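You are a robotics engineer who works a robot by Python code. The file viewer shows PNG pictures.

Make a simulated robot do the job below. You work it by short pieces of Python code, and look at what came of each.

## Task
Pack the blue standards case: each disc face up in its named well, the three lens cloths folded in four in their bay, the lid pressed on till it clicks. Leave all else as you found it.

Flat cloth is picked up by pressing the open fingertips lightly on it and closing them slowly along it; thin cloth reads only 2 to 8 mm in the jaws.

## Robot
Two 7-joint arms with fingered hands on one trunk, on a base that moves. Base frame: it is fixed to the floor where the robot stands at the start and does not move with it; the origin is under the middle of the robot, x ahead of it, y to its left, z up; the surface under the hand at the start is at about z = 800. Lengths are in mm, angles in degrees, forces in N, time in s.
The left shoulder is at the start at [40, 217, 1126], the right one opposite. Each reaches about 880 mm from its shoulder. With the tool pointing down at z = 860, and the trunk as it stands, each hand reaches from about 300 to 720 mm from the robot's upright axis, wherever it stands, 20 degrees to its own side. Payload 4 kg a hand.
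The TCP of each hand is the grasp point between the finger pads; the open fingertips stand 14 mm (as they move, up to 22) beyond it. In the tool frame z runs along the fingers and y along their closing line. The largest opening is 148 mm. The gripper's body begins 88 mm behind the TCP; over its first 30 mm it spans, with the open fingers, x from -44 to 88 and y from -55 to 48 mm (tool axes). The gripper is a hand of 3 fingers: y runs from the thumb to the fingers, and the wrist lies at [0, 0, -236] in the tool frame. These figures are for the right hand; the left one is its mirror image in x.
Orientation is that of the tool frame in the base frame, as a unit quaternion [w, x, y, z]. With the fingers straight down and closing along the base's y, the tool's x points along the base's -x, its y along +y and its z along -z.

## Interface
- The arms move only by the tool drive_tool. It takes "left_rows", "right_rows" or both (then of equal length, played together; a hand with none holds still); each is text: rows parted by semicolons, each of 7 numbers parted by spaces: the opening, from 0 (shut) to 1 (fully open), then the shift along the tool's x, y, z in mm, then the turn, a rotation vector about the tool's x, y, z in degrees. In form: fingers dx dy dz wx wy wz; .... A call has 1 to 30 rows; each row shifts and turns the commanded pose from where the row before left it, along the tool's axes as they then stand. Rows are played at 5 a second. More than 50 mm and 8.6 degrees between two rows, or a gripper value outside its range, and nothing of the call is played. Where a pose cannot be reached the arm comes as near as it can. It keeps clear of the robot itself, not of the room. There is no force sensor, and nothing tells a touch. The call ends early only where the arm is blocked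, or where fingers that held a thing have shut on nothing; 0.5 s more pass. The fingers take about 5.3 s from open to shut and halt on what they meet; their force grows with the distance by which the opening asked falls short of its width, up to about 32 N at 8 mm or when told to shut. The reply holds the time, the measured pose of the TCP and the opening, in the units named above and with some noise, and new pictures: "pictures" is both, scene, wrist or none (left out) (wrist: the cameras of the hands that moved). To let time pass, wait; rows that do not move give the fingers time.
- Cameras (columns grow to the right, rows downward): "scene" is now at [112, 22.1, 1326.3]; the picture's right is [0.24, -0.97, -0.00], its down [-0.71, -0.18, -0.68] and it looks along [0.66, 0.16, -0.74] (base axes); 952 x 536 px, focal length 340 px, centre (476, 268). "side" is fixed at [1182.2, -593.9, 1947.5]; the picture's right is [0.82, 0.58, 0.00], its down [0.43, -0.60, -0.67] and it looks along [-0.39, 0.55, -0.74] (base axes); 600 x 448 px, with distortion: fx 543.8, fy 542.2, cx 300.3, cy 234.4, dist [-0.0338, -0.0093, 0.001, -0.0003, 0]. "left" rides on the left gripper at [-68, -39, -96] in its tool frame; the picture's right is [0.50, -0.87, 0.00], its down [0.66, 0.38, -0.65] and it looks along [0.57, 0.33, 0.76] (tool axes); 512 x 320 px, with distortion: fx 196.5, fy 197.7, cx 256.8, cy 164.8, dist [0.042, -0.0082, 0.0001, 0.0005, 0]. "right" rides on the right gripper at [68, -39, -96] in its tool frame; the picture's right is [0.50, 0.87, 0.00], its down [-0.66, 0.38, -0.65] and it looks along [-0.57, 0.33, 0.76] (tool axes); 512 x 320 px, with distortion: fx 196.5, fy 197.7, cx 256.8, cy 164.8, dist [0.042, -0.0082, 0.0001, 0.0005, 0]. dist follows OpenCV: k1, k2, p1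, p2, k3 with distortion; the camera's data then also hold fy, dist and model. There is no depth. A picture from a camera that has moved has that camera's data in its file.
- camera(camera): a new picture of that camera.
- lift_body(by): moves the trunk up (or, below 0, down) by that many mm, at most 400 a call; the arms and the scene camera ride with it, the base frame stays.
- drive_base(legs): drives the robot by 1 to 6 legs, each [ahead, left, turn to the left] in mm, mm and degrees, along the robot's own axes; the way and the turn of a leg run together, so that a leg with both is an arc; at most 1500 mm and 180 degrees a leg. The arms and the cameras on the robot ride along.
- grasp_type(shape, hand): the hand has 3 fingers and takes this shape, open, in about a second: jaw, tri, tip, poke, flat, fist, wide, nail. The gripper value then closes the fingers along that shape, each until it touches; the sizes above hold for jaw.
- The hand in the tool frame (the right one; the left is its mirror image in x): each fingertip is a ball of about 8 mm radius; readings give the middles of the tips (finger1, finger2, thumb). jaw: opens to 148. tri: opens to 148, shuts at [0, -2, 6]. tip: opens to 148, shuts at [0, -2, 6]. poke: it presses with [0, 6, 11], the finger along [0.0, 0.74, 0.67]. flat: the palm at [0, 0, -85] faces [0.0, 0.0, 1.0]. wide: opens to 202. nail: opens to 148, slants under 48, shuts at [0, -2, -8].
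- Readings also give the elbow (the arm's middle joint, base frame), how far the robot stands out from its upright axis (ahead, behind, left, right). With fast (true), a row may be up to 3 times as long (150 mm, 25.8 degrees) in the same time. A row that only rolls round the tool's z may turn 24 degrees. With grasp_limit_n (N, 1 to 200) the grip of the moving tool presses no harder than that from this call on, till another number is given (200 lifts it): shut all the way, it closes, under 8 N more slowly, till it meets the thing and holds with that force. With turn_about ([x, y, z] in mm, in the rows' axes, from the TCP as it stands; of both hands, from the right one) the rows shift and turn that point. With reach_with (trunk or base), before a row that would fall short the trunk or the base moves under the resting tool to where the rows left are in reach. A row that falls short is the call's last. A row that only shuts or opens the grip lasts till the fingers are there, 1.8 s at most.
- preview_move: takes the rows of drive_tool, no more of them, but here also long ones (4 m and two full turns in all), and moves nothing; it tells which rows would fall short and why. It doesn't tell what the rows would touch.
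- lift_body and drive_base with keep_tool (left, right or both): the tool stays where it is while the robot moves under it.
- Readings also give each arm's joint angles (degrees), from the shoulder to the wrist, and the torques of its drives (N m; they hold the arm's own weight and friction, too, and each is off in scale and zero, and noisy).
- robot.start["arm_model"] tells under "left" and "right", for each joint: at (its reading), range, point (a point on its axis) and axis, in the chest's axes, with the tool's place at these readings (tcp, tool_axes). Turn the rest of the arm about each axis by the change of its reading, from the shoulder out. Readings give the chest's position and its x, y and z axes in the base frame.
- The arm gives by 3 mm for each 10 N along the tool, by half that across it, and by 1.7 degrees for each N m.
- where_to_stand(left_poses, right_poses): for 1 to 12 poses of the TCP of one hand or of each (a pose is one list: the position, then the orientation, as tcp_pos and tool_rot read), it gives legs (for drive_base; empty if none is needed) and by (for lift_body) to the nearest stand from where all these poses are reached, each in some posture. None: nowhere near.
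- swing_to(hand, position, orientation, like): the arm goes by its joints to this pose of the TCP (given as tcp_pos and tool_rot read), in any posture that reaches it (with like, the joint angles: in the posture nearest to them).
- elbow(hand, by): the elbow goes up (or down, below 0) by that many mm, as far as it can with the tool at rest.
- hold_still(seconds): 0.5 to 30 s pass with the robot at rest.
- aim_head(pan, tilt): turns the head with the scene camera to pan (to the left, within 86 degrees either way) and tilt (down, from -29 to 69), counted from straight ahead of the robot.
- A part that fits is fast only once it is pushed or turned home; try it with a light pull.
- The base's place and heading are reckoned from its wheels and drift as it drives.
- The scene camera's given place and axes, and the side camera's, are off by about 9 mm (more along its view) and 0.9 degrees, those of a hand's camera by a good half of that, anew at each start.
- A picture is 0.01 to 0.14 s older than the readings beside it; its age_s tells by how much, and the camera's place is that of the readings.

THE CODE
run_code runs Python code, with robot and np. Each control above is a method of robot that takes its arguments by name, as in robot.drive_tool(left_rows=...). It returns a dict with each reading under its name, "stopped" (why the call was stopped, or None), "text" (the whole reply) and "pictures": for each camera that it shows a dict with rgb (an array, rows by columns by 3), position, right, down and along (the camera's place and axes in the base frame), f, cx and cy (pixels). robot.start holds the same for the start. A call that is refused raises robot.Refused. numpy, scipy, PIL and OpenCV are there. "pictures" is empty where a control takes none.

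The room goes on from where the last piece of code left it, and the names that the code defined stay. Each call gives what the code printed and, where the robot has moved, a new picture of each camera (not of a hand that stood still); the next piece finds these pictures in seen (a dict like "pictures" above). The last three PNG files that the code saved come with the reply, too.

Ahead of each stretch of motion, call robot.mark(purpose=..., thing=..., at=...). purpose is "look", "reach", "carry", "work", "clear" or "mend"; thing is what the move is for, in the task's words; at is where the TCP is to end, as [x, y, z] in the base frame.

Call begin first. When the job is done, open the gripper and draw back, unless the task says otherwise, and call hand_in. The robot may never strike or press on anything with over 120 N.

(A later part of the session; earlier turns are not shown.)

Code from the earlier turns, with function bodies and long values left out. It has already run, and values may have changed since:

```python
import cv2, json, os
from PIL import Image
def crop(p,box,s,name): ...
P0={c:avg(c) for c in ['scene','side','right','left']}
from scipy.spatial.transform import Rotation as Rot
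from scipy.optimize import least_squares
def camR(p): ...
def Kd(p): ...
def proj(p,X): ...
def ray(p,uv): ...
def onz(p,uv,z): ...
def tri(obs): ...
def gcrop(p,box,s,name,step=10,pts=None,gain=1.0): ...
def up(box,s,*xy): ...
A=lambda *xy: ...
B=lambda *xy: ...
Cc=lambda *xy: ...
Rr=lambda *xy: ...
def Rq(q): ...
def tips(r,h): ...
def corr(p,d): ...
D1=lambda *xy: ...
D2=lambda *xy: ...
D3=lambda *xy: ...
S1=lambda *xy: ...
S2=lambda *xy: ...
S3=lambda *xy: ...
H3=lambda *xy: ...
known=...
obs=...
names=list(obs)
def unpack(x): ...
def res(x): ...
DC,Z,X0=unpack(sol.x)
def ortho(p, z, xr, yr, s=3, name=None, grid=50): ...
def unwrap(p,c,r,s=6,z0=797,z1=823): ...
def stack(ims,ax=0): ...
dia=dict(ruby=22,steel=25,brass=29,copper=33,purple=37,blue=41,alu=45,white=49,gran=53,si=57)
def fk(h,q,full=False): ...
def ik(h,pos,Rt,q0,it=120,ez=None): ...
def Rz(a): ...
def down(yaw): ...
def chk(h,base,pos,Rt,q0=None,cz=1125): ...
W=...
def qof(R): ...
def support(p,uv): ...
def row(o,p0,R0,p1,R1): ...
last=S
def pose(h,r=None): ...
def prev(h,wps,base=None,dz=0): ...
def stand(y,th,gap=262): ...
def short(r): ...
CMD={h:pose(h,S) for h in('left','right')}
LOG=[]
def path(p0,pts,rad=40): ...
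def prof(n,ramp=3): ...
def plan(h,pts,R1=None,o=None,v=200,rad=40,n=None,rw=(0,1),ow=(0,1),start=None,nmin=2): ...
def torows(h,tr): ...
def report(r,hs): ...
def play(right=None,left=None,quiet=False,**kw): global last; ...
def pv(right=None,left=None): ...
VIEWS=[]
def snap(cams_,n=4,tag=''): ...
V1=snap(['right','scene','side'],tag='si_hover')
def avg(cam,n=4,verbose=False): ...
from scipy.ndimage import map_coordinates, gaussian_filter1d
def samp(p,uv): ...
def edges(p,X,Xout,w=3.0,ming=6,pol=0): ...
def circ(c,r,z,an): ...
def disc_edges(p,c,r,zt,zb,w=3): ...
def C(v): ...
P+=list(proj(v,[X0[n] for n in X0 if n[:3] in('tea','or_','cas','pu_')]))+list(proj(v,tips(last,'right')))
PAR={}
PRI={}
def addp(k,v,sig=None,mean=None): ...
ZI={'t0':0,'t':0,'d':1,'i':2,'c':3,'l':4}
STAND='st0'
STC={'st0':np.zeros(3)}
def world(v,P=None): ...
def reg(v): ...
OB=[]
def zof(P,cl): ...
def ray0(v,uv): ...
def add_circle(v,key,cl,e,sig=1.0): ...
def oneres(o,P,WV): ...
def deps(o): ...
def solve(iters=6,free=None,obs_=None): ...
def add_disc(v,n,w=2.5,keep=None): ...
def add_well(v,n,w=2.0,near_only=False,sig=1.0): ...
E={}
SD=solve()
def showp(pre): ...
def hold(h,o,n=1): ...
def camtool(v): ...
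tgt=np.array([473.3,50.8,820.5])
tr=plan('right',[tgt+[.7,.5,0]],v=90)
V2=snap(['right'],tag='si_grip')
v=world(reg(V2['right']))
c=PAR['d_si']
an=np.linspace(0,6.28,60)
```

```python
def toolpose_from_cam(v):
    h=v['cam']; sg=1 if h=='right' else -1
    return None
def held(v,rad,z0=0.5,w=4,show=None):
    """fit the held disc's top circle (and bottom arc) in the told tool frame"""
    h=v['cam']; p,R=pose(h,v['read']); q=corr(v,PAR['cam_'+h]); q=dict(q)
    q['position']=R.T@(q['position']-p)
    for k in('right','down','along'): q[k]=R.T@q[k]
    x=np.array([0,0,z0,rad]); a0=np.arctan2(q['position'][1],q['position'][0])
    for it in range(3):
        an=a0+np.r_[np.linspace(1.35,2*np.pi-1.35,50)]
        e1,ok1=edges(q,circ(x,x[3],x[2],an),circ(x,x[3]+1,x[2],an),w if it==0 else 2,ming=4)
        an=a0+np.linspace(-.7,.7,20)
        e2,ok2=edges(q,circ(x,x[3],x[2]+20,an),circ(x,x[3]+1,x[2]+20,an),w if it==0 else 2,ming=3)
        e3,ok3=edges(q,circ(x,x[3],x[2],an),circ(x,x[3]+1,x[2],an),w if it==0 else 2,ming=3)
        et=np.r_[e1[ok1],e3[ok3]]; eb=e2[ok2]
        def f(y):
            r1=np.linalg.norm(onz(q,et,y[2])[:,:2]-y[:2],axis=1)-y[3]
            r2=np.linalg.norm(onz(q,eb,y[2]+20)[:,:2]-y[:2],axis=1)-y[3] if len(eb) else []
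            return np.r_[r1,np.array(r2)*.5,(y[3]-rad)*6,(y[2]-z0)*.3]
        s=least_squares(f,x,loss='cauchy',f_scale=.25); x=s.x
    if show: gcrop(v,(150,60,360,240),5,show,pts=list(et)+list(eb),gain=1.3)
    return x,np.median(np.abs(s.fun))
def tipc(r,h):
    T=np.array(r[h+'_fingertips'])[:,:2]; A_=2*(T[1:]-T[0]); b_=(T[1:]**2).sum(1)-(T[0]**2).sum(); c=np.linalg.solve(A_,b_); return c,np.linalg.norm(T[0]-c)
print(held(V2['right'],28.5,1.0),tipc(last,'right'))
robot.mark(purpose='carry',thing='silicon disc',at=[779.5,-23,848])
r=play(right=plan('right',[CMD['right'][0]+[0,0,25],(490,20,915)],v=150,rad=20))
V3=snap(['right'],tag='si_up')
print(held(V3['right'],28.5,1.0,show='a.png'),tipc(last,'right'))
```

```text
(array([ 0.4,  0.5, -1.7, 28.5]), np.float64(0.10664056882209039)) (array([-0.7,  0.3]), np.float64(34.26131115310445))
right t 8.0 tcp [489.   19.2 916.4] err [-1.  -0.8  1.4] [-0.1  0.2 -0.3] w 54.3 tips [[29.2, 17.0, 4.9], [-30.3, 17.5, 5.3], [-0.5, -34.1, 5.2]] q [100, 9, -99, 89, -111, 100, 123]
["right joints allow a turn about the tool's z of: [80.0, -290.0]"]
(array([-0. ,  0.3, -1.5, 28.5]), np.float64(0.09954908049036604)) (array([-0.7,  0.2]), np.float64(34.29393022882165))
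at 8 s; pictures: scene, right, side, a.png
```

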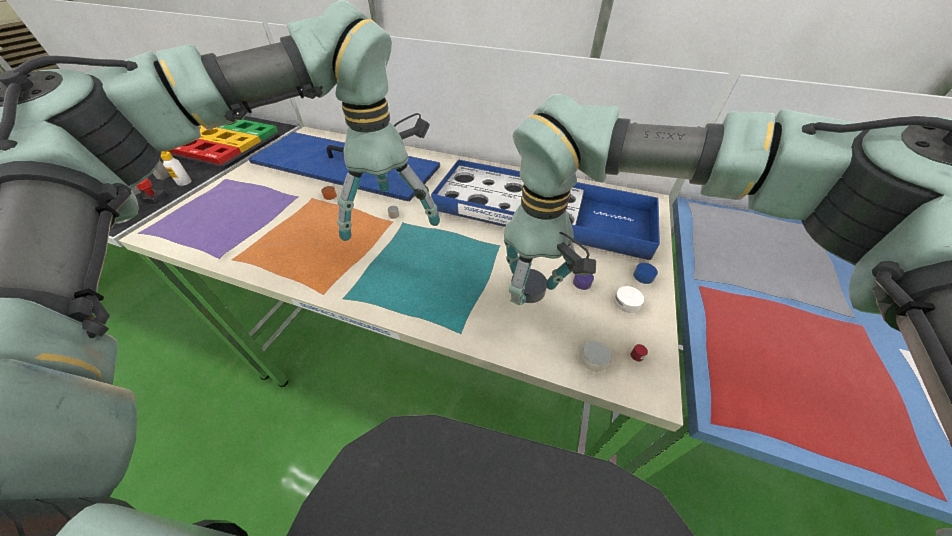

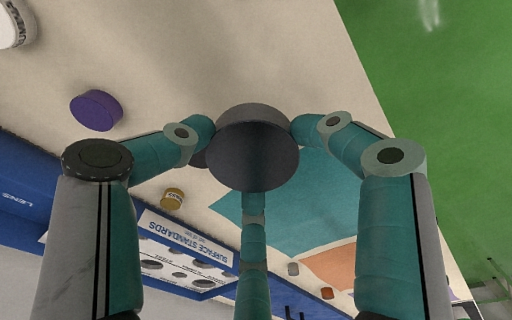

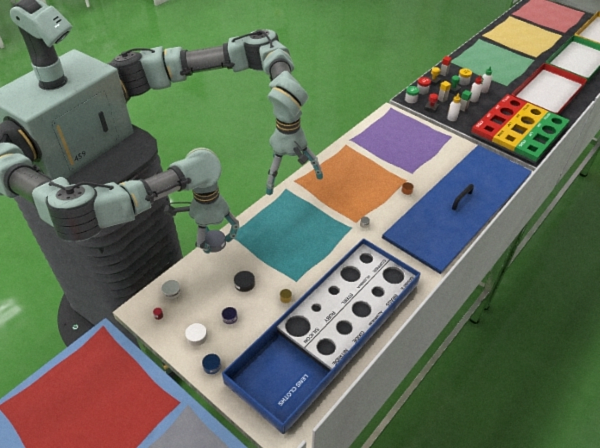

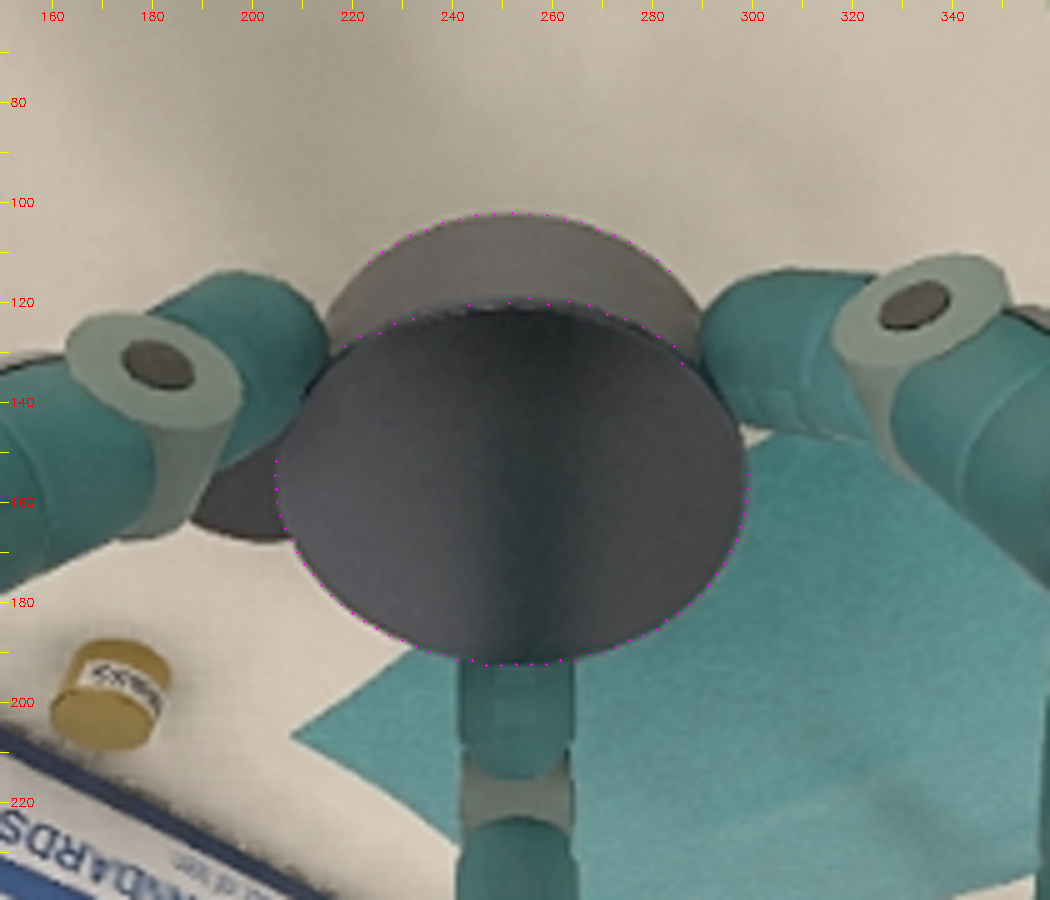

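```python
v=reg(V3['right'])
for n in ['purple','brass','steel','copper']: add_disc(v,n)
OB.append(('pt',v,('p_teal_fr','t'),up((150,60),5,(290,735))[0],.5))
r=robot.drive_base(legs=[[156,350,0],[0,0,28]]); last=r; LOG.append(r)
print(r['text'])
STAND='st1'; STC['st1']=np.r_[r['robot x, y, heading'][:2],0]; addp('st1',[0,0,0],[15,15,2])
for h in CMD: CMD[h]=pose(h)
V4=snap(['right','scene','side','left'],tag='st1')
def overlay(v,name,s=3,box=None,gain=1.2,discs=None):
    q=world(reg(v)); P=[]; an=np.linspace(0,6.28,40)
    X=[circ(PAR['d_'+n],PAR['d_'+n][2],PAR['z'][1],an) for n in (discs or dia)]+[circ(PAR['w_'+n],PAR['w_'+n][2],PAR['z'][2],an) for n in dia]
    X.append([np.r_[PAR['p_'+n],zof(PAR,obs[n][0])] for n in names if 'p_'+n in PAR]); X=np.concatenate(X)
    Y=(X-q['position'])@camR(q).T; X=X[(Y[:,2]>20)&(np.hypot(Y[:,0],Y[:,1])<1.7*Y[:,2])]
    H_,W_=v['rgb'].shape[:2]
    gcrop(v,box or (0,0,W_,H_),s,name,pts=proj(q,X),gain=gain)
overlay(V4['scene'],'a.png',2,(250,60,952,536))
overlay(V4['right'],'b.png')
```

```text
time: 11.9
left_tcp_pos: [498.5, 850.4, 975.2]
left_tool_rot: [-0.001, -0.243, 0.97, -0.001]
left_grip_width: 147.8
left_shape: jaw
left_fingertips: [[-71.1, 41.5, 6.3], [71.7, 41.0, 6.6], [0.2, -82.4, 5.8]]
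left_joint angles: [101.9, 44.6, -92.6, 90.1, -121.2, 117.6, -83.8]
left_joint torques: [18.43, -0.74, 5.89, -1.61, -0.07, -0.08, -0.06]
left_elbow: [222.0, 902.0, 1183.0]
right_tcp_pos: [578.4, 602.2, 915.9]
right_tool_rot: [-0.001, -0.369, 0.929, 0.0]
right_grip_width: 54.3
right_shape: jaw
right_fingertips: [[29.2, 17.0, 4.9], [-30.3, 17.5, 5.3], [-0.5, -34.1, 5.2]]
right_joint angles: [100.0, 9.5, -99.0, 89.7, -110.8, 99.4, 123.1]
right_joint torques: [19.01, -0.44, 5.91, -2.57, -0.26, 0.0, 0.28]
right_elbow: [626.0, 326.0, 1185.0]
trunk travel left (down, up): [-296.0, 209.0]
robot x, y, heading: [158.3, 357.7, 28.0]
stands out: [630.0, 280.0, 520.0, 310.0]
chest position: [160.6, 359.0, 1125.3]
chest axes: [[0.8823, 0.4707, -0.0053], [-0.4707, 0.8823, -0.0007], [0.0043, 0.0031, 1.0]]
head pan, tilt: [13.9, 47.0]
at 12 s; pictures: scene, right, left, side, a.png, b.png
```

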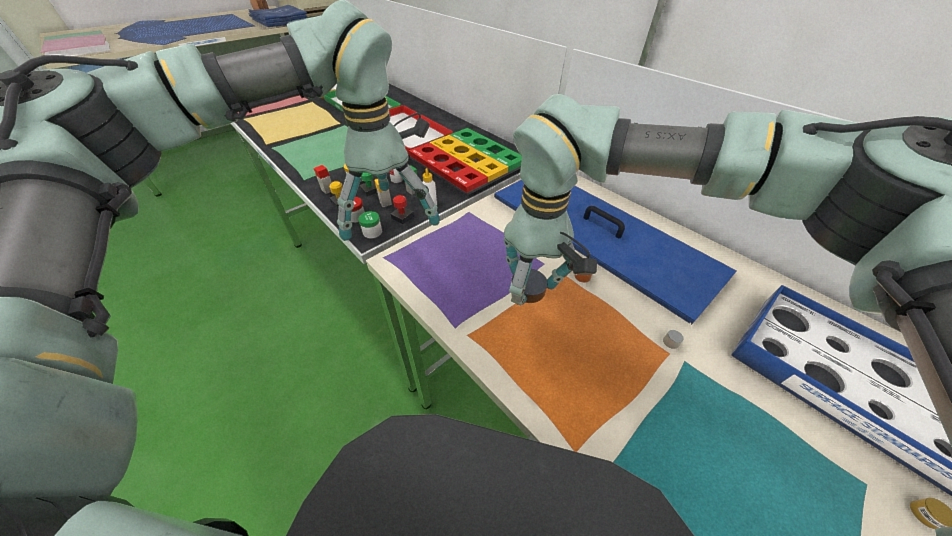

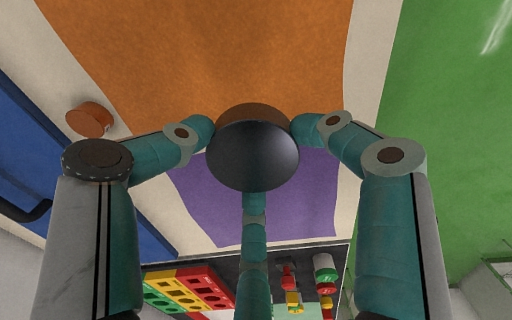

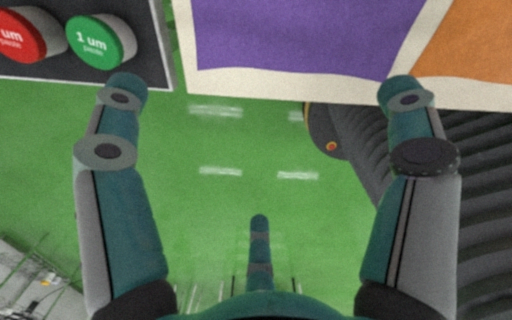

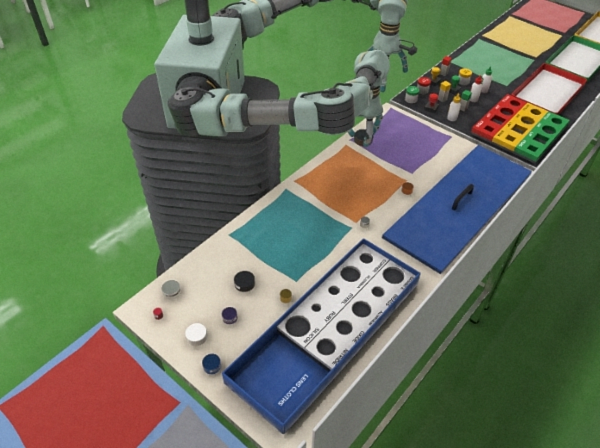

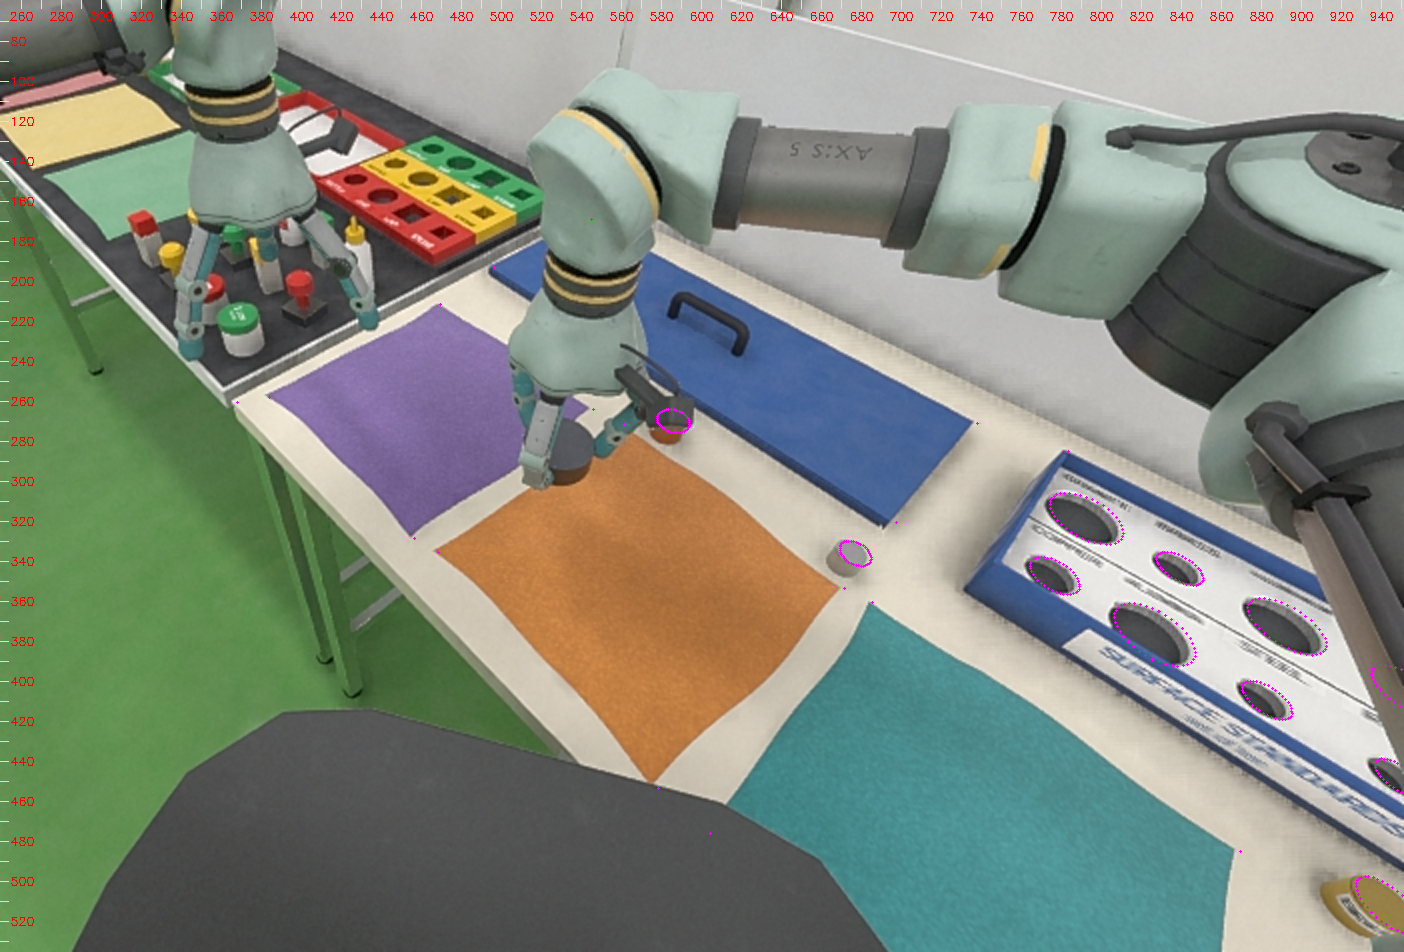

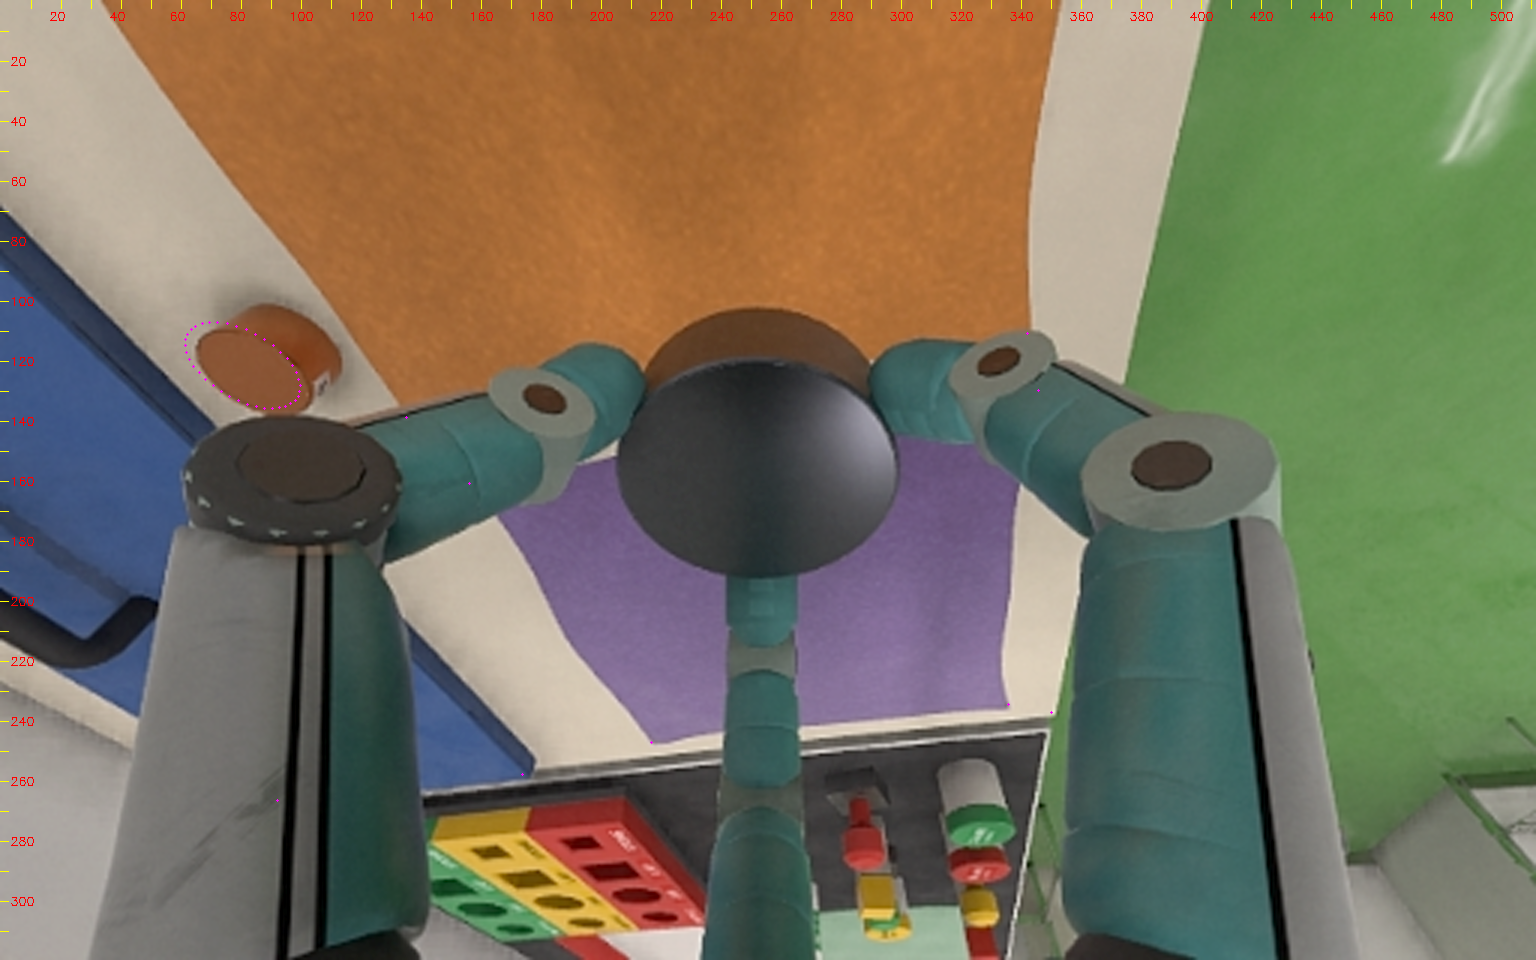

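```python
U=lambda *xy: up((250,60),2,*xy)[0]
v=V4['scene']
for n,xy in dict(or_nr=(652,785),or_nl=(435,551),or_fr=(840,588),teal_fl=(868,602),teal_fr=(1235,849),pu_nr=(411,537),pu_nl=(267,396),pu_fl=(438,304),pu_fr=(589,408),tab_nl=(233,402),case_nl=(964,588),case_fl=(1064,451),lid_fr=(973,422)).items():
    OB.append(('pt',v,('p_'+n,obs[n][0]),U(xy),.5))
for n,xy in dict(pu_fl=(654,744),pu_nl=(1010,708),tab_nl=(1055,715)).items(): OB.append(('pt',V4['right'],('p_'+n,obs[n][0]),H3(xy),.5))
SD=solve(3)
add_disc(V4['right'],'copper',4)
for n in ['steel']: add_disc(V4['scene'],n,2)
for n in ['gran','brass','alu','copper','white','steel']: add_well(V4['scene'],n,near_only=True)
SD=solve(4); showp(('cam','z','st','w_si'))
def w2r(P,st=None):
    st=st or STAND; s=PAR[st]; c=STC[st]
    return Rz(-s[2])@(np.array(P,float)-c-[s[0],s[1],0])+c
def r2w(P,st=None):
    st=st or STAND; s=PAR[st]; c=STC[st]
    return Rz(s[2])@(np.array(P,float)-c)+c+[s[0],s[1],0]
wsi=w2r(np.r_[PAR['w_si'][:2],0]); print(wsi)
tr=plan('right',[(730,250,915),(wsi[0]-3,wsi[1]+45,897)],down(-35),v=230,rad=150)
tr2=plan('right',[(wsi[0],wsi[1],880),(wsi[0],wsi[1],847)],start=tr[-1][1:])
print(len(tr),pv(right=tr+tr2))
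```

```text
median |r| 0.1 n 2219
median |r| 0.11 n 2434
cam_scene [6.44, -1.99, 0.45, 0.89, 0.16, -0.67] [1.06, 1.05, 1.0, 0.1, 0.09, 0.09]
cam_side [0.7, 2.2, 8.53, -0.73, 0.26, -0.34] [3.15, 2.42, 2.73, 0.09, 0.12, 0.1]
cam_right [3.12, -1.85, 2.28, -0.15, -0.03, 0.16] [0.68, 0.62, 0.76, 0.08, 0.1, 0.11]
cam_left [-2.71, -0.52, -5.83, 0.21, -0.04, -0.32] [1.02, 1.15, 0.86, 0.24, 0.16, 0.13]
z [800.13, 821.07, 834.27, 849.97, 813.64] [0.86, 0.84, 0.94, 1.02, 1.28]
w_si [779.48, -23.33, 29.83] [1.43, 1.44, 0.94]
st0 [-0.0, -0.0, -0.0] [0.0, 0.0, 0.0]
st1 [1.56, -3.59, 0.03] [1.29, 1.59, 0.09]
[777.7 -20.1   0. ]
16 every row is in reach
at 12 s; pictures: scene, side
```

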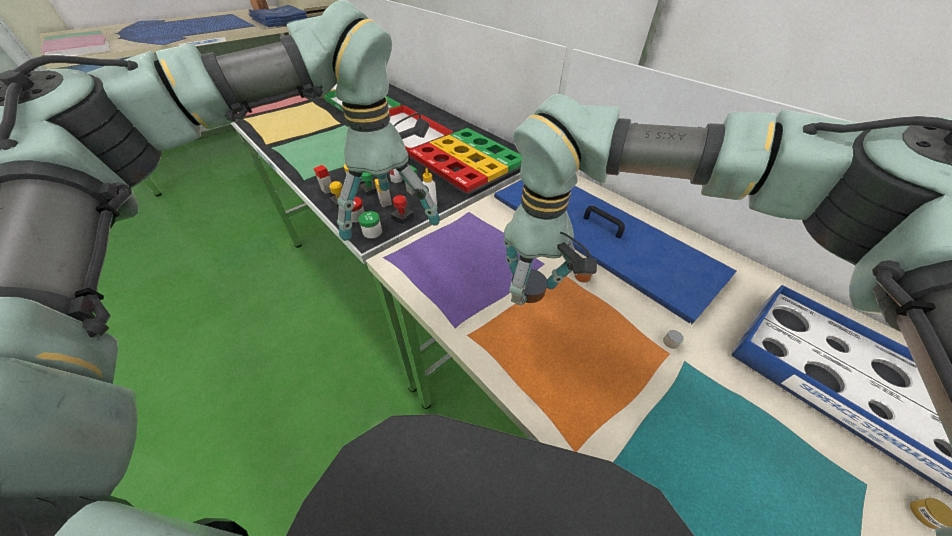

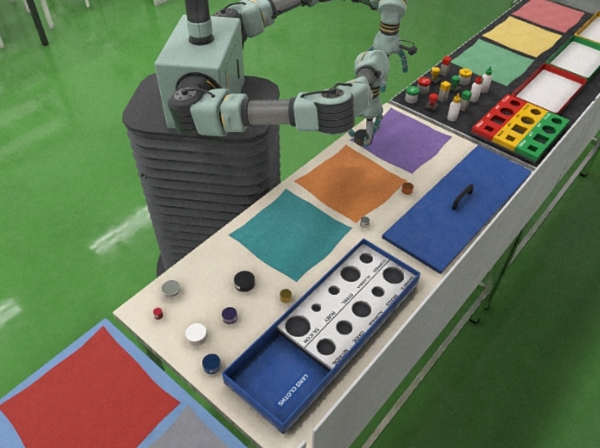

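```python
tr=plan('right',[(735,250,915),(wsi[0],wsi[1],905)],down(-35),v=230,rad=150)
robot.mark(purpose='carry',thing='silicon disc',at=[wsi[0],wsi[1],848])
r=play(right=tr)
V5=snap(['right','side','scene'],tag='si_well')
overlay(V5['right'],'a.png')
print(held(V5['right'],28.5,-1.5),tipc(last,'right'))
```

```text
right t 15.9 tcp [777.  -22.4 903.2] err [-0.7 -2.3 -1.8] [ 0.1  0.1 -0.2] w 54.3 tips [[28.8, 16.5, 4.8], [-30.3, 17.5, 5.3], [-0.5, -34.1, 5.2]] q [107, 87, -106, 84, -125, 112, 114]
["right joints allow a turn about the tool's z of: [50.0, -280.0]"]
(array([ 0.9,  0.7, -1.2, 28.5]), np.float64(0.1156870679610158)) (array([-1., -0.]), np.float64(34.09872306465142))
at 16 s; pictures: scene, right, side, a.png
```

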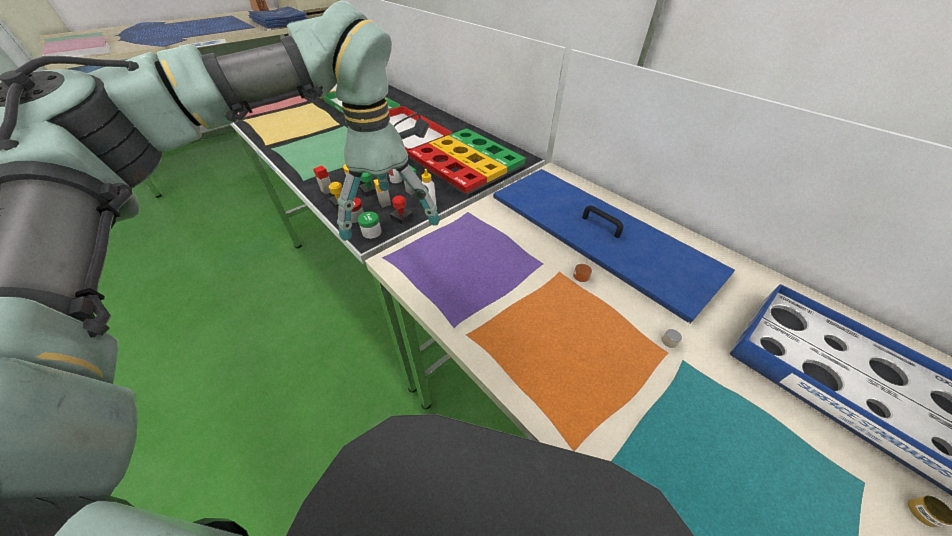

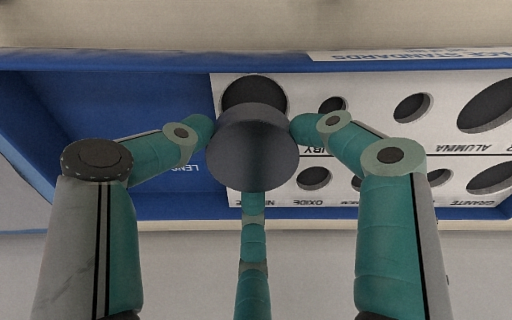

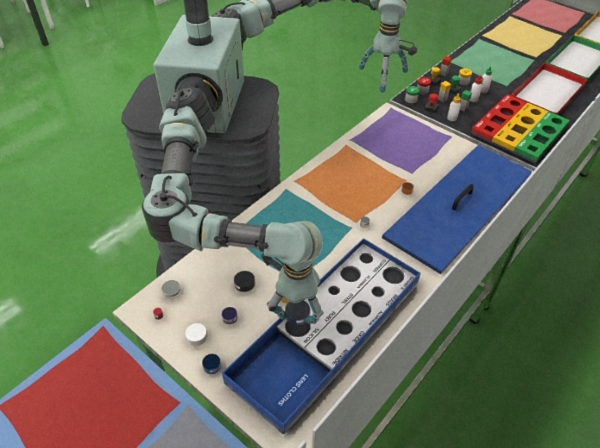

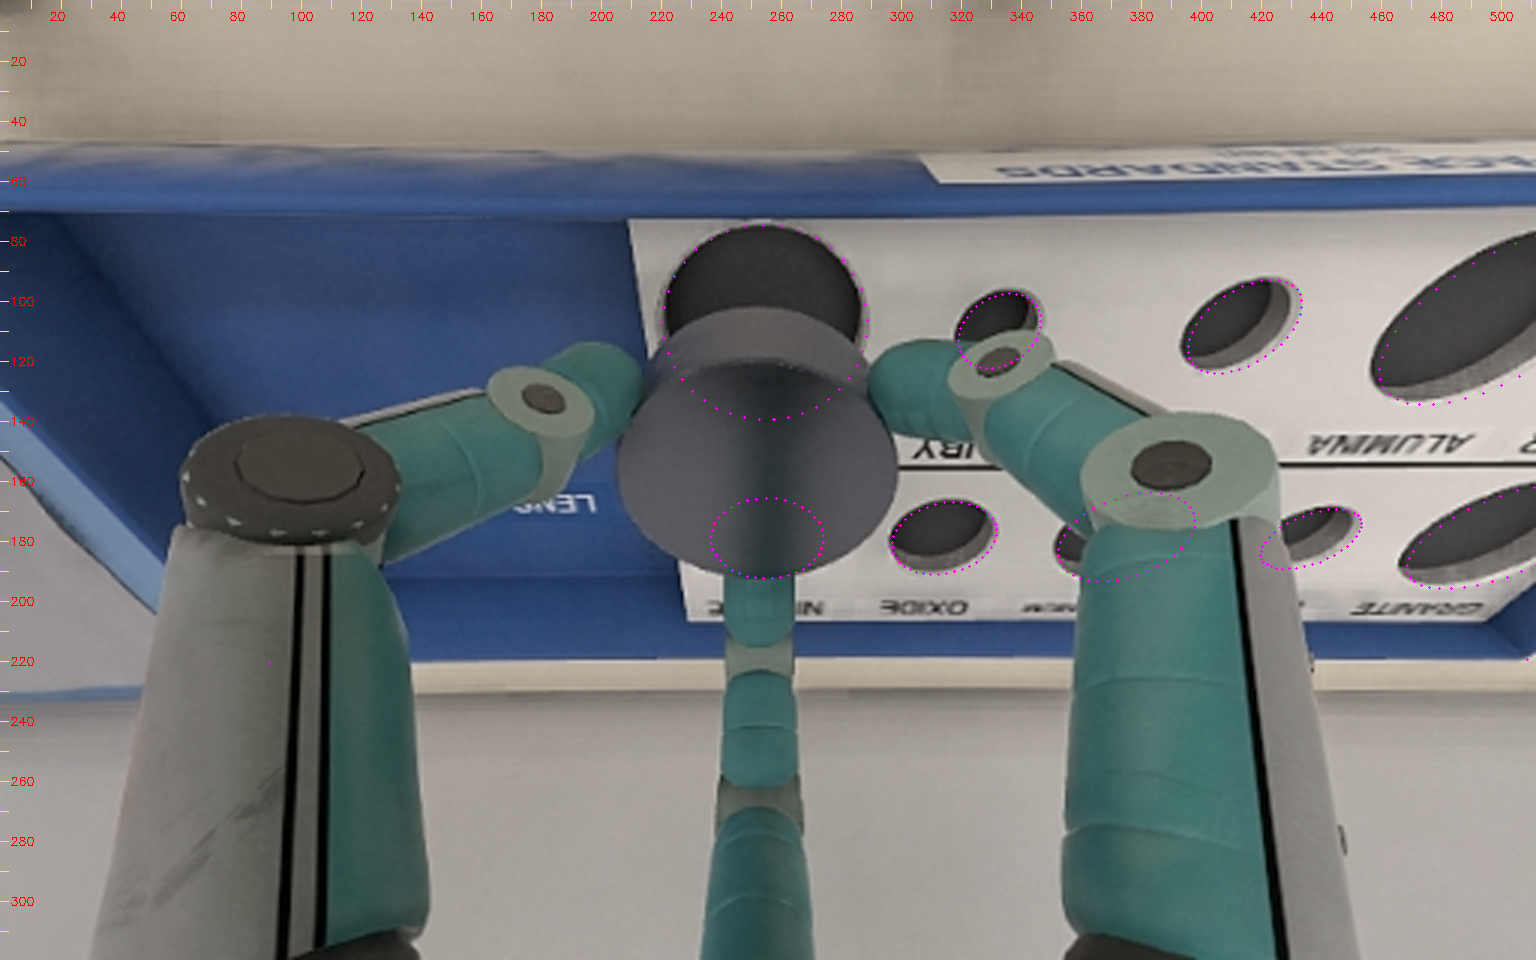

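```python
Ms=[]
for v in VIEWS:
    if v['cam']=='right':
        p,R=pose('right',v['read']); Ms.append(np.r_[R.T@(v['position']-p),np.degrees(Rot.from_matrix(R.T@camR(v).T).as_rotvec())]); print(v['tag'],np.round(Ms[-1],2).tolist())
for r in LOG:
    if 'right' in r['pictures']: print('pics')
def add_well(v,n,w=2.0,near_only=False,sig=1.0,far_w=1.3):
    q=world(v); c=PAR['w_'+n]; a0=np.arctan2(q['position'][1]-c[1],q['position'][0]-c[0]); out=[]
    for an,ww in [(a0+np.linspace(-1.5,1.5,24),w)]+([] if near_only else [(a0+np.linspace(1.7,2*np.pi-1.7,20),far_w)]):
        X=circ(c,c[2],PAR['z'][2],an); Y=(X-q['position'])@camR(q).T
        if (Y[:,2]<20).any() or (np.hypot(Y[:,0],Y[:,1])>1.9*Y[:,2]).any(): continue
        e,ok=edges(q,X,circ(c,c[2]+1,PAR['z'][2],an),ww,ming=8,pol=1)
        o=samp(q,proj(q,circ(c,c[2]+3.5,PAR['z'][2],an))); i_=samp(q,proj(q,circ(c,c[2]-2.5,PAR['z'][2],an)))
        ok&=(o.min(1)>135)&(np.ptp(o,axis=1)<22)&(np.ptp(i_,axis=1)<16)
        out+=list(e[ok])
    if len(out)>=6: add_circle(v,'w_'+n,'i',np.array(out),sig); return out
    return []
def drop(v,pre): OB[:]=[o for o in OB if not(o[1] is v and o[0]=='circ' and o[2][0].startswith(pre))]
v=V5['right']; e=sum([add_well(v,n,3,True) for n in ['si','ruby','steel','white','purple','gran']],[])
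SD=solve(3); drop(v,'w_')
e=sum([add_well(v,n,2) for n in ['si','ruby','steel','white','purple','gran','brass']],[])
SD=solve(4); showp(('cam_r','z','st','w_','v_right'))
gcrop(v,(180,50,512,230),4,'a.png',pts=e)
```

```text
start [67.08, -38.47, -96.38, -36.96, -21.23, 57.45]
si_hover [67.15, -38.56, -96.36, -36.97, -21.34, 57.32]
si_grip [67.07, -38.78, -96.47, -37.06, -21.29, 57.39]
si_up [66.88, -38.73, -96.46, -36.98, -21.27, 57.34]
st1 [67.01, -39.16, -96.4, -37.1, -21.31, 57.44]
si_well [67.61, -38.29, -96.28, -37.01, -21.23, 57.29]
median |r| 0.11 n 2519
median |r| 0.11 n 2637
cam_right [3.12, -1.52, 1.8, -0.07, 0.03, 0.26] [0.59, 0.57, 0.71, 0.07, 0.08, 0.07]
z [799.89, 820.79, 833.42, 849.37, 812.92] [0.79, 0.78, 0.81, 0.96, 1.2]
w_ruby [785.59, 45.43, 11.73] [1.03, 0.76, 0.26]
w_steel [792.02, 113.76, 13.86] [1.0, 0.78, 0.13]
w_brass [883.65, 174.55, 15.7] [1.14, 0.91, 0.27]
w_copper [804.54, 251.02, 17.54] [1.14, 0.92, 0.35]
w_purple [870.92, 37.48, 19.79] [1.13, 0.82, 0.2]
w_blue [864.83, -31.11, 21.88] [1.2, 0.93, 0.45]
w_alu [877.41, 105.99, 23.78] [1.17, 0.9, 0.31]
w_white [798.45, 182.28, 25.69] [1.03, 0.84, 0.21]
w_gran [890.18, 242.88, 27.48] [1.16, 0.97, 0.26]
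w_si [779.39, -23.25, 29.74] [1.07, 0.77, 0.34]
st0 [-0.0, 0.0, -0.0] [0.0, 0.0, 0.0]
v_right_start [-0.07, 0.15, 0.04, -0.03, -0.05, -0.01] [0.3, 0.29, 0.3, 0.05, 0.05, 0.05]
v_right_si_hover [-0.03, -0.04, 0.02, 0.0, -0.0, -0.01] [0.29, 0.28, 0.3, 0.05, 0.05, 0.05]
v_right_si_up [0.14, -0.16, 0.03, 0.03, 0.04, 0.01] [0.31, 0.29, 0.3, 0.05, 0.05, 0.06]
st1 [1.8, -2.63, 0.0] [0.72, 1.04, 0.08]
v_right_st1 [-0.03, -0.09, 0.08, 0.03, -0.02, -0.0] [0.33, 0.33, 0.33, 0.06, 0.06, 0.06]
v_right_si_well [0.03, 0.12, -0.16, -0.02, 0.03, 0.02] [0.34, 0.34, 0.34, 0.07, 0.06, 0.06]
at 16 s; pictures: a.png
```

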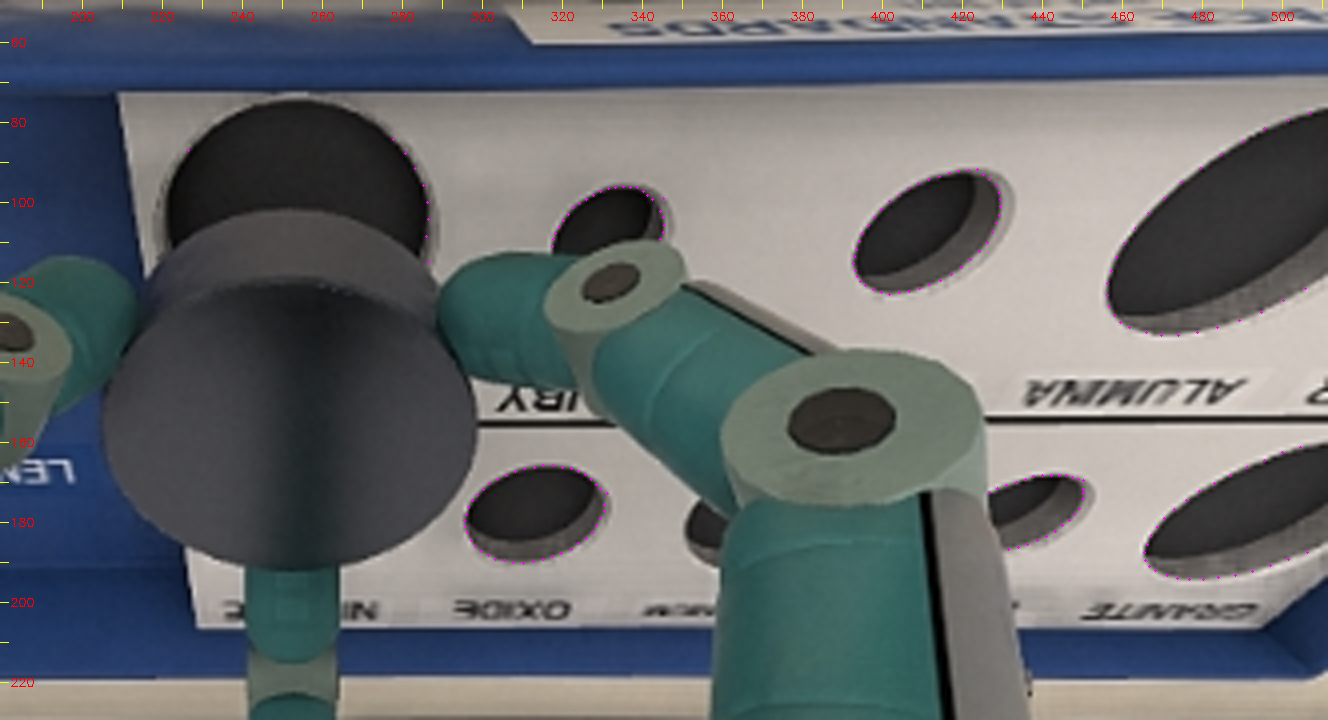

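```python
MOUNT={}
def mount(h):
    M=[]
    for v in VIEWS:
        if v['cam']==h:
            p,R=pose(h,v['read']); M.append(np.r_[R.T@(v['position']-p),Rot.from_matrix(R.T@camR(v).T).as_rotvec()])
    m=np.mean(M,0); MOUNT[h]=(m[:3],Rot.from_rotvec(m[3:]).as_matrix())
mount('right'); mount('left')
def tpose(v):
    t,Rm=MOUNT[v['cam']]; R=camR(v).T@Rm.T; return v['position']-R@t,R
def exact(h): return tpose(dict(robot.camera(camera=h)['pictures'][h],cam=h))
def err(h): return exact(h)[0]-CMD[h][0]
def held(v,rad,z0=0.,w=4,show=None):
    h=v['cam']; p,R=tpose(v); q=dict(corr(v,PAR['cam_'+h]))
    q['position']=R.T@(q['position']-p)
    for k in('right','down','along'): q[k]=R.T@q[k]
    x=np.array([0,0,z0,rad]); a0=np.arctan2(q['position'][1],q['position'][0])
    for it in range(3):
        an=a0+np.r_[np.linspace(1.35,2*np.pi-1.35,50)]
        e1,ok1=edges(q,circ(x,x[3],x[2],an),circ(x,x[3]+1,x[2],an),w if it==0 else 2,ming=4)
        an=a0+np.linspace(-.7,.7,20)
        e2,ok2=edges(q,circ(x,x[3],x[2]+20.5,an),circ(x,x[3]+1,x[2]+20.5,an),w if it==0 else 2,ming=3)
        e3,ok3=edges(q,circ(x,x[3],x[2],an),circ(x,x[3]+1,x[2],an),w if it==0 else 2,ming=3)
        et=np.r_[e1[ok1],e3[ok3]]; eb=e2[ok2]
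        def f(y):
            r1=np.linalg.norm(onz(q,et,y[2])[:,:2]-y[:2],axis=1)-y[3]
            r2=np.linalg.norm(onz(q,eb,y[2]+20.5)[:,:2]-y[:2],axis=1)-y[3] if len(eb) else []
            return np.r_[r1,np.array(r2)*.5,(y[3]-rad)*1.5,(y[2]-z0)*1.0]
        s=least_squares(f,x,loss='cauchy',f_scale=.25); x=s.x
    if show: gcrop(v,(150,60,360,240),5,show,pts=list(et)+list(eb),gain=1.3)
    return np.round(x,2).tolist(),round(np.median(np.abs(s.fun)),2)
for v in (V2,V3,V4,V5): print(held(v['right'],28.5,0))
def wellr(n): return w2r(np.r_[PAR['w_'+n][:2],0])[:2]
e=err('right'); print(e)
off=CMD['right'][1]@np.array([-.3,.4,0])
des=np.r_[wellr('si'),859]-off
r=play(right=plan('right',[des-e],v=100))
print('des',des,'is',exact('right')[0])
V6=snap(['right'],tag='si_pre'); v=V6['right']; q=world(reg(v)); an=np.linspace(0,6.28,60); c=PAR['w_si']
overlay(v,'a.png',4,(120,30,440,260))
```

```text
([-0.36, 1.32, -0.12, 28.97], np.float64(0.1))
([0.25, 0.58, -1.34, 28.56], np.float64(0.1))
([5.46, -2.11, -8.62, 26.07], np.float64(0.09))
([0.53, 0.28, -1.73, 28.47], np.float64(0.1))
[-0.9 -1.6 -1.9]
right t 17.9 tcp [776.7 -19.3 859.4] err [-1.3 -0.1 -1.5] [ 0.1 -0.  -0. ] w 54.3 tips [[28.8, 16.5, 4.8], [-30.3, 17.5, 5.3], [-0.5, -34.1, 5.2]] q [101, 86, -107, 84, -120, 101, 120]
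["right joints allow a turn about the tool's z of: [50.0, -290.0]"]
des [777.1 -20.8 859. ] is [776.4 -18.8 859.3]
at 18 s; pictures: scene, right, side, a.png
```

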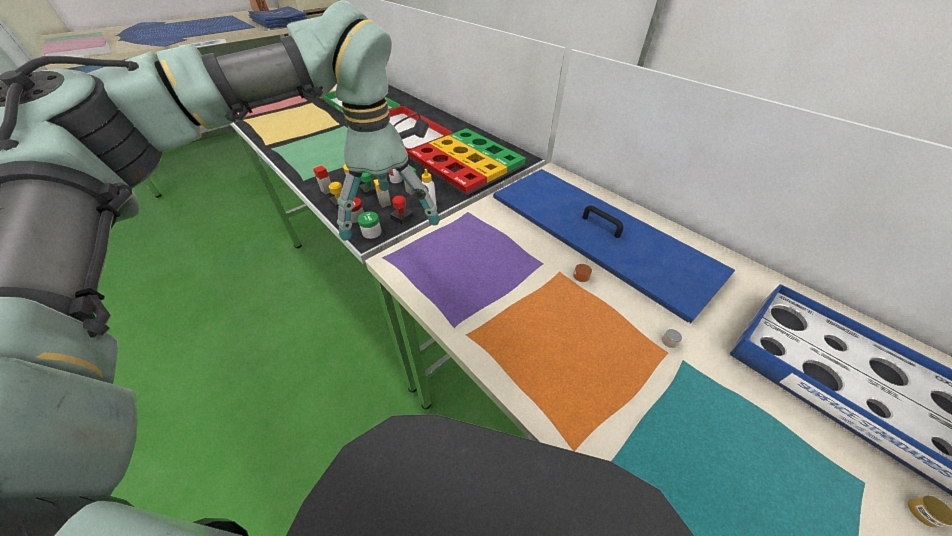

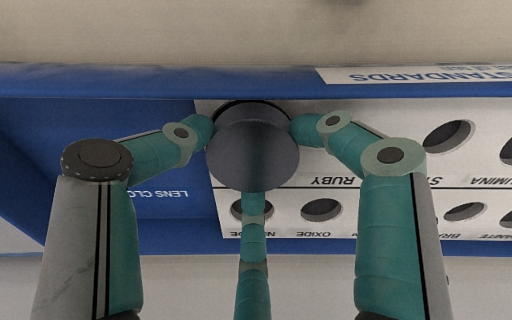

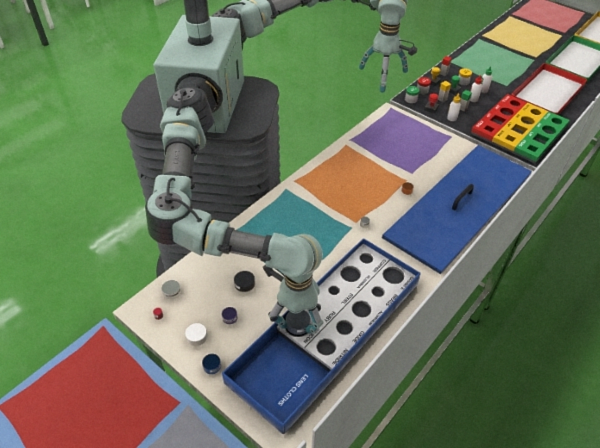

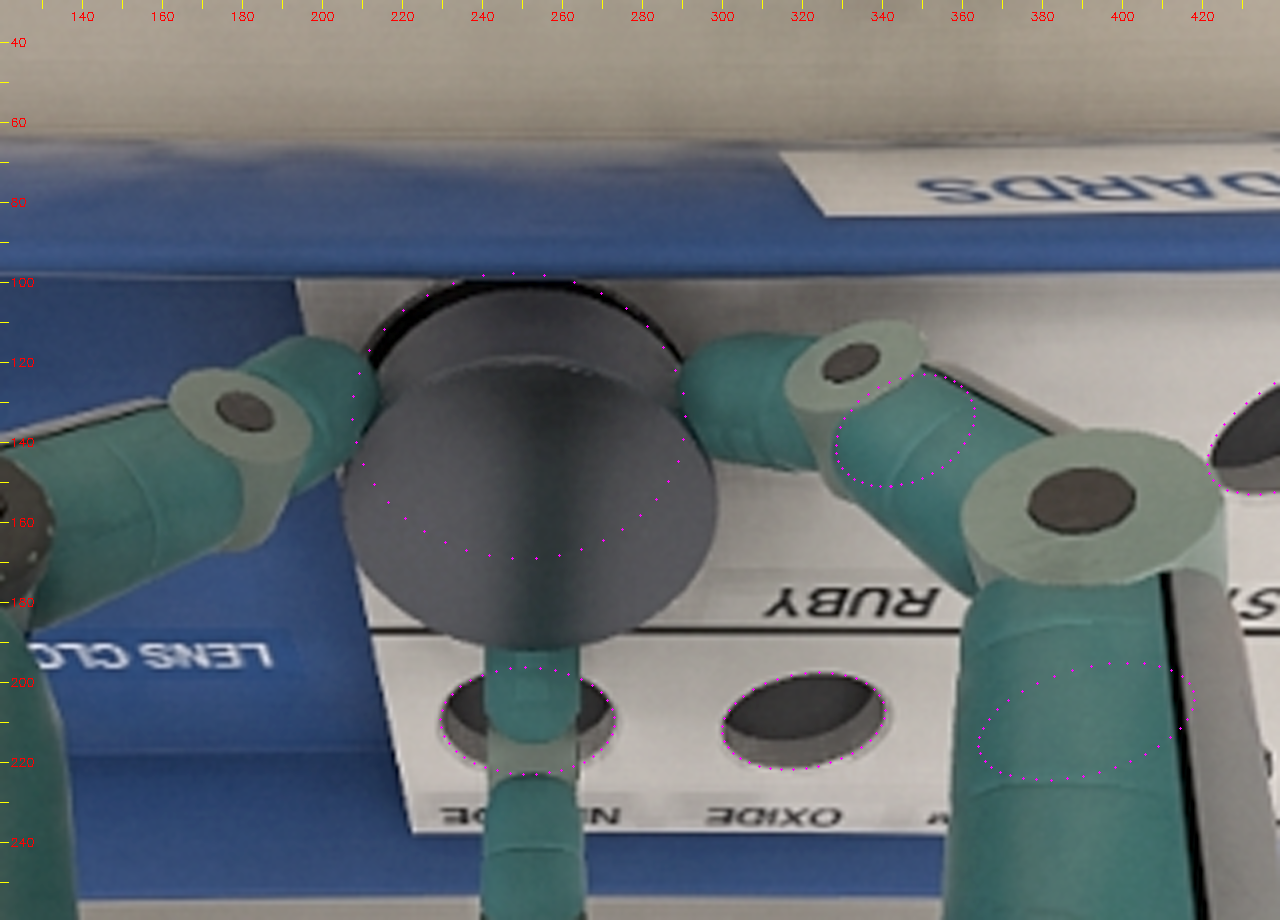

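```python
v=V6['right']; e_=sum([add_well(v,n,2) for n in ['si','steel','purple','gran','brass','blue','white']],[])
SD=solve(3); showp(('cam_r','z','st1','w_si','v_right_si_pre'))
des=np.r_[wellr('si'),857.5]-off
e=err('right')
r=play(right=plan('right',[des-e],v=30))
print('des',des,'is',exact('right')[0])
```

```text
median |r| 0.12 n 2808
cam_right [3.05, -1.66, 1.9, -0.1, 0.02, 0.24] [0.57, 0.55, 0.7, 0.06, 0.08, 0.07]
z [799.88, 820.79, 833.37, 849.41, 812.92] [0.78, 0.77, 0.79, 0.94, 1.18]
w_si [779.56, -23.32, 29.7] [1.06, 0.76, 0.33]
st1 [1.87, -3.01, 0.03] [0.68, 0.98, 0.08]
v_right_si_pre [-0.08, -0.01, 0.04, -0.03, -0.0, -0.04] [0.29, 0.28, 0.3, 0.06, 0.06, 0.06]
right t 18.6 tcp [776.8 -21.4 857.8] err [-1.8 -0.2 -1.4] [ 0. -0. -0.] w 54.3 tips [[28.8, 16.5, 4.8], [-30.3, 17.5, 5.3], [-0.5, -34.1, 5.2]] q [101, 86, -107, 84, -120, 100, 119]
["right joints allow a turn about the tool's z of: [50.0, -290.0]"]
des [777.  -20.8 857.5] is [776.7 -20.8 857.7]
at 19 s; pictures: scene, side
```

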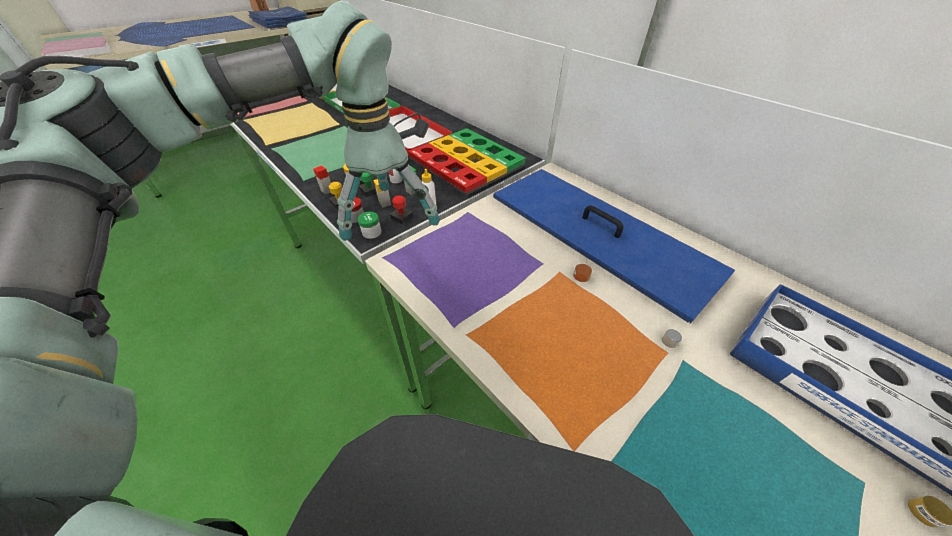

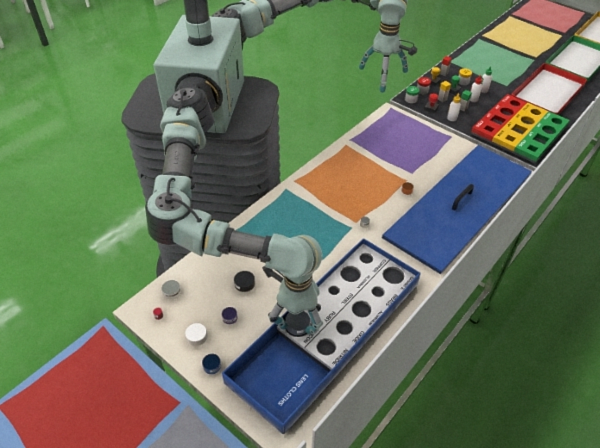

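```python
des=np.r_[wellr('si'),848.7]-off; e=err('right')
r=play(right=plan('right',[des-e],v=25))
now=exact('right')[0]; print('des',des,'is',now)
V7=snap(['right'],tag='si_in'); print(held(V7['right'],28.5,-1))
if abs(now[2]-des[2])<1.5:
    robot.mark(purpose='clear',thing='silicon disc',at=[des[0],des[1],890])
    r=play(right=hold('right',66/148,1))
V8=snap(['right'],tag='si_rel'); print(held(V8['right'],28.5,2))
i1=cv2.resize(V7['right']['rgb'][70:230,150:360],None,fx=4,fy=4,interpolation=cv2.INTER_CUBIC);i2=cv2.resize(V8['right']['rgb'][70:230,150:360],None,fx=4,fy=4,interpolation=cv2.INTER_CUBIC)
Image.fromarray(stack([i1,i2],1)).save('a.png')
```

```text
right t 19.3 tcp [778.  -21.3 849.8] err [-0.9 -0.  -0.3] [ 0.1 -0.1 -0. ] w 54.6 tips [[28.8, 17.4, 5.2], [-30.3, 17.5, 5.3], [-0.5, -34.1, 5.2]] q [99, 86, -107, 83, -118, 98, 120]
["right joints allow a turn about the tool's z of: [50.0, -290.0]"]
des [777.  -20.8 848.7] is [777.8 -20.6 849.8]
([-0.38, 0.68, -0.98, 28.46], np.float64(0.19))
right t 20.6 tcp [777.3 -21.7 849.6] err [-1.6 -0.4 -0.5] [ 0.1 -0.  -0. ] w 66.4 tips [[34.6, 19.8, 6.1], [-35.5, 20.4, 5.2], [0.7, -39.9, 5.8]] q [99, 86, -107, 83, -118, 98, 120]
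["right joints allow a turn about the tool's z of: [50.0, -290.0]"]
([0.23, -0.37, 2.04, 28.1], np.float64(0.26))
at 21 s; pictures: scene, right, side, a.png
```

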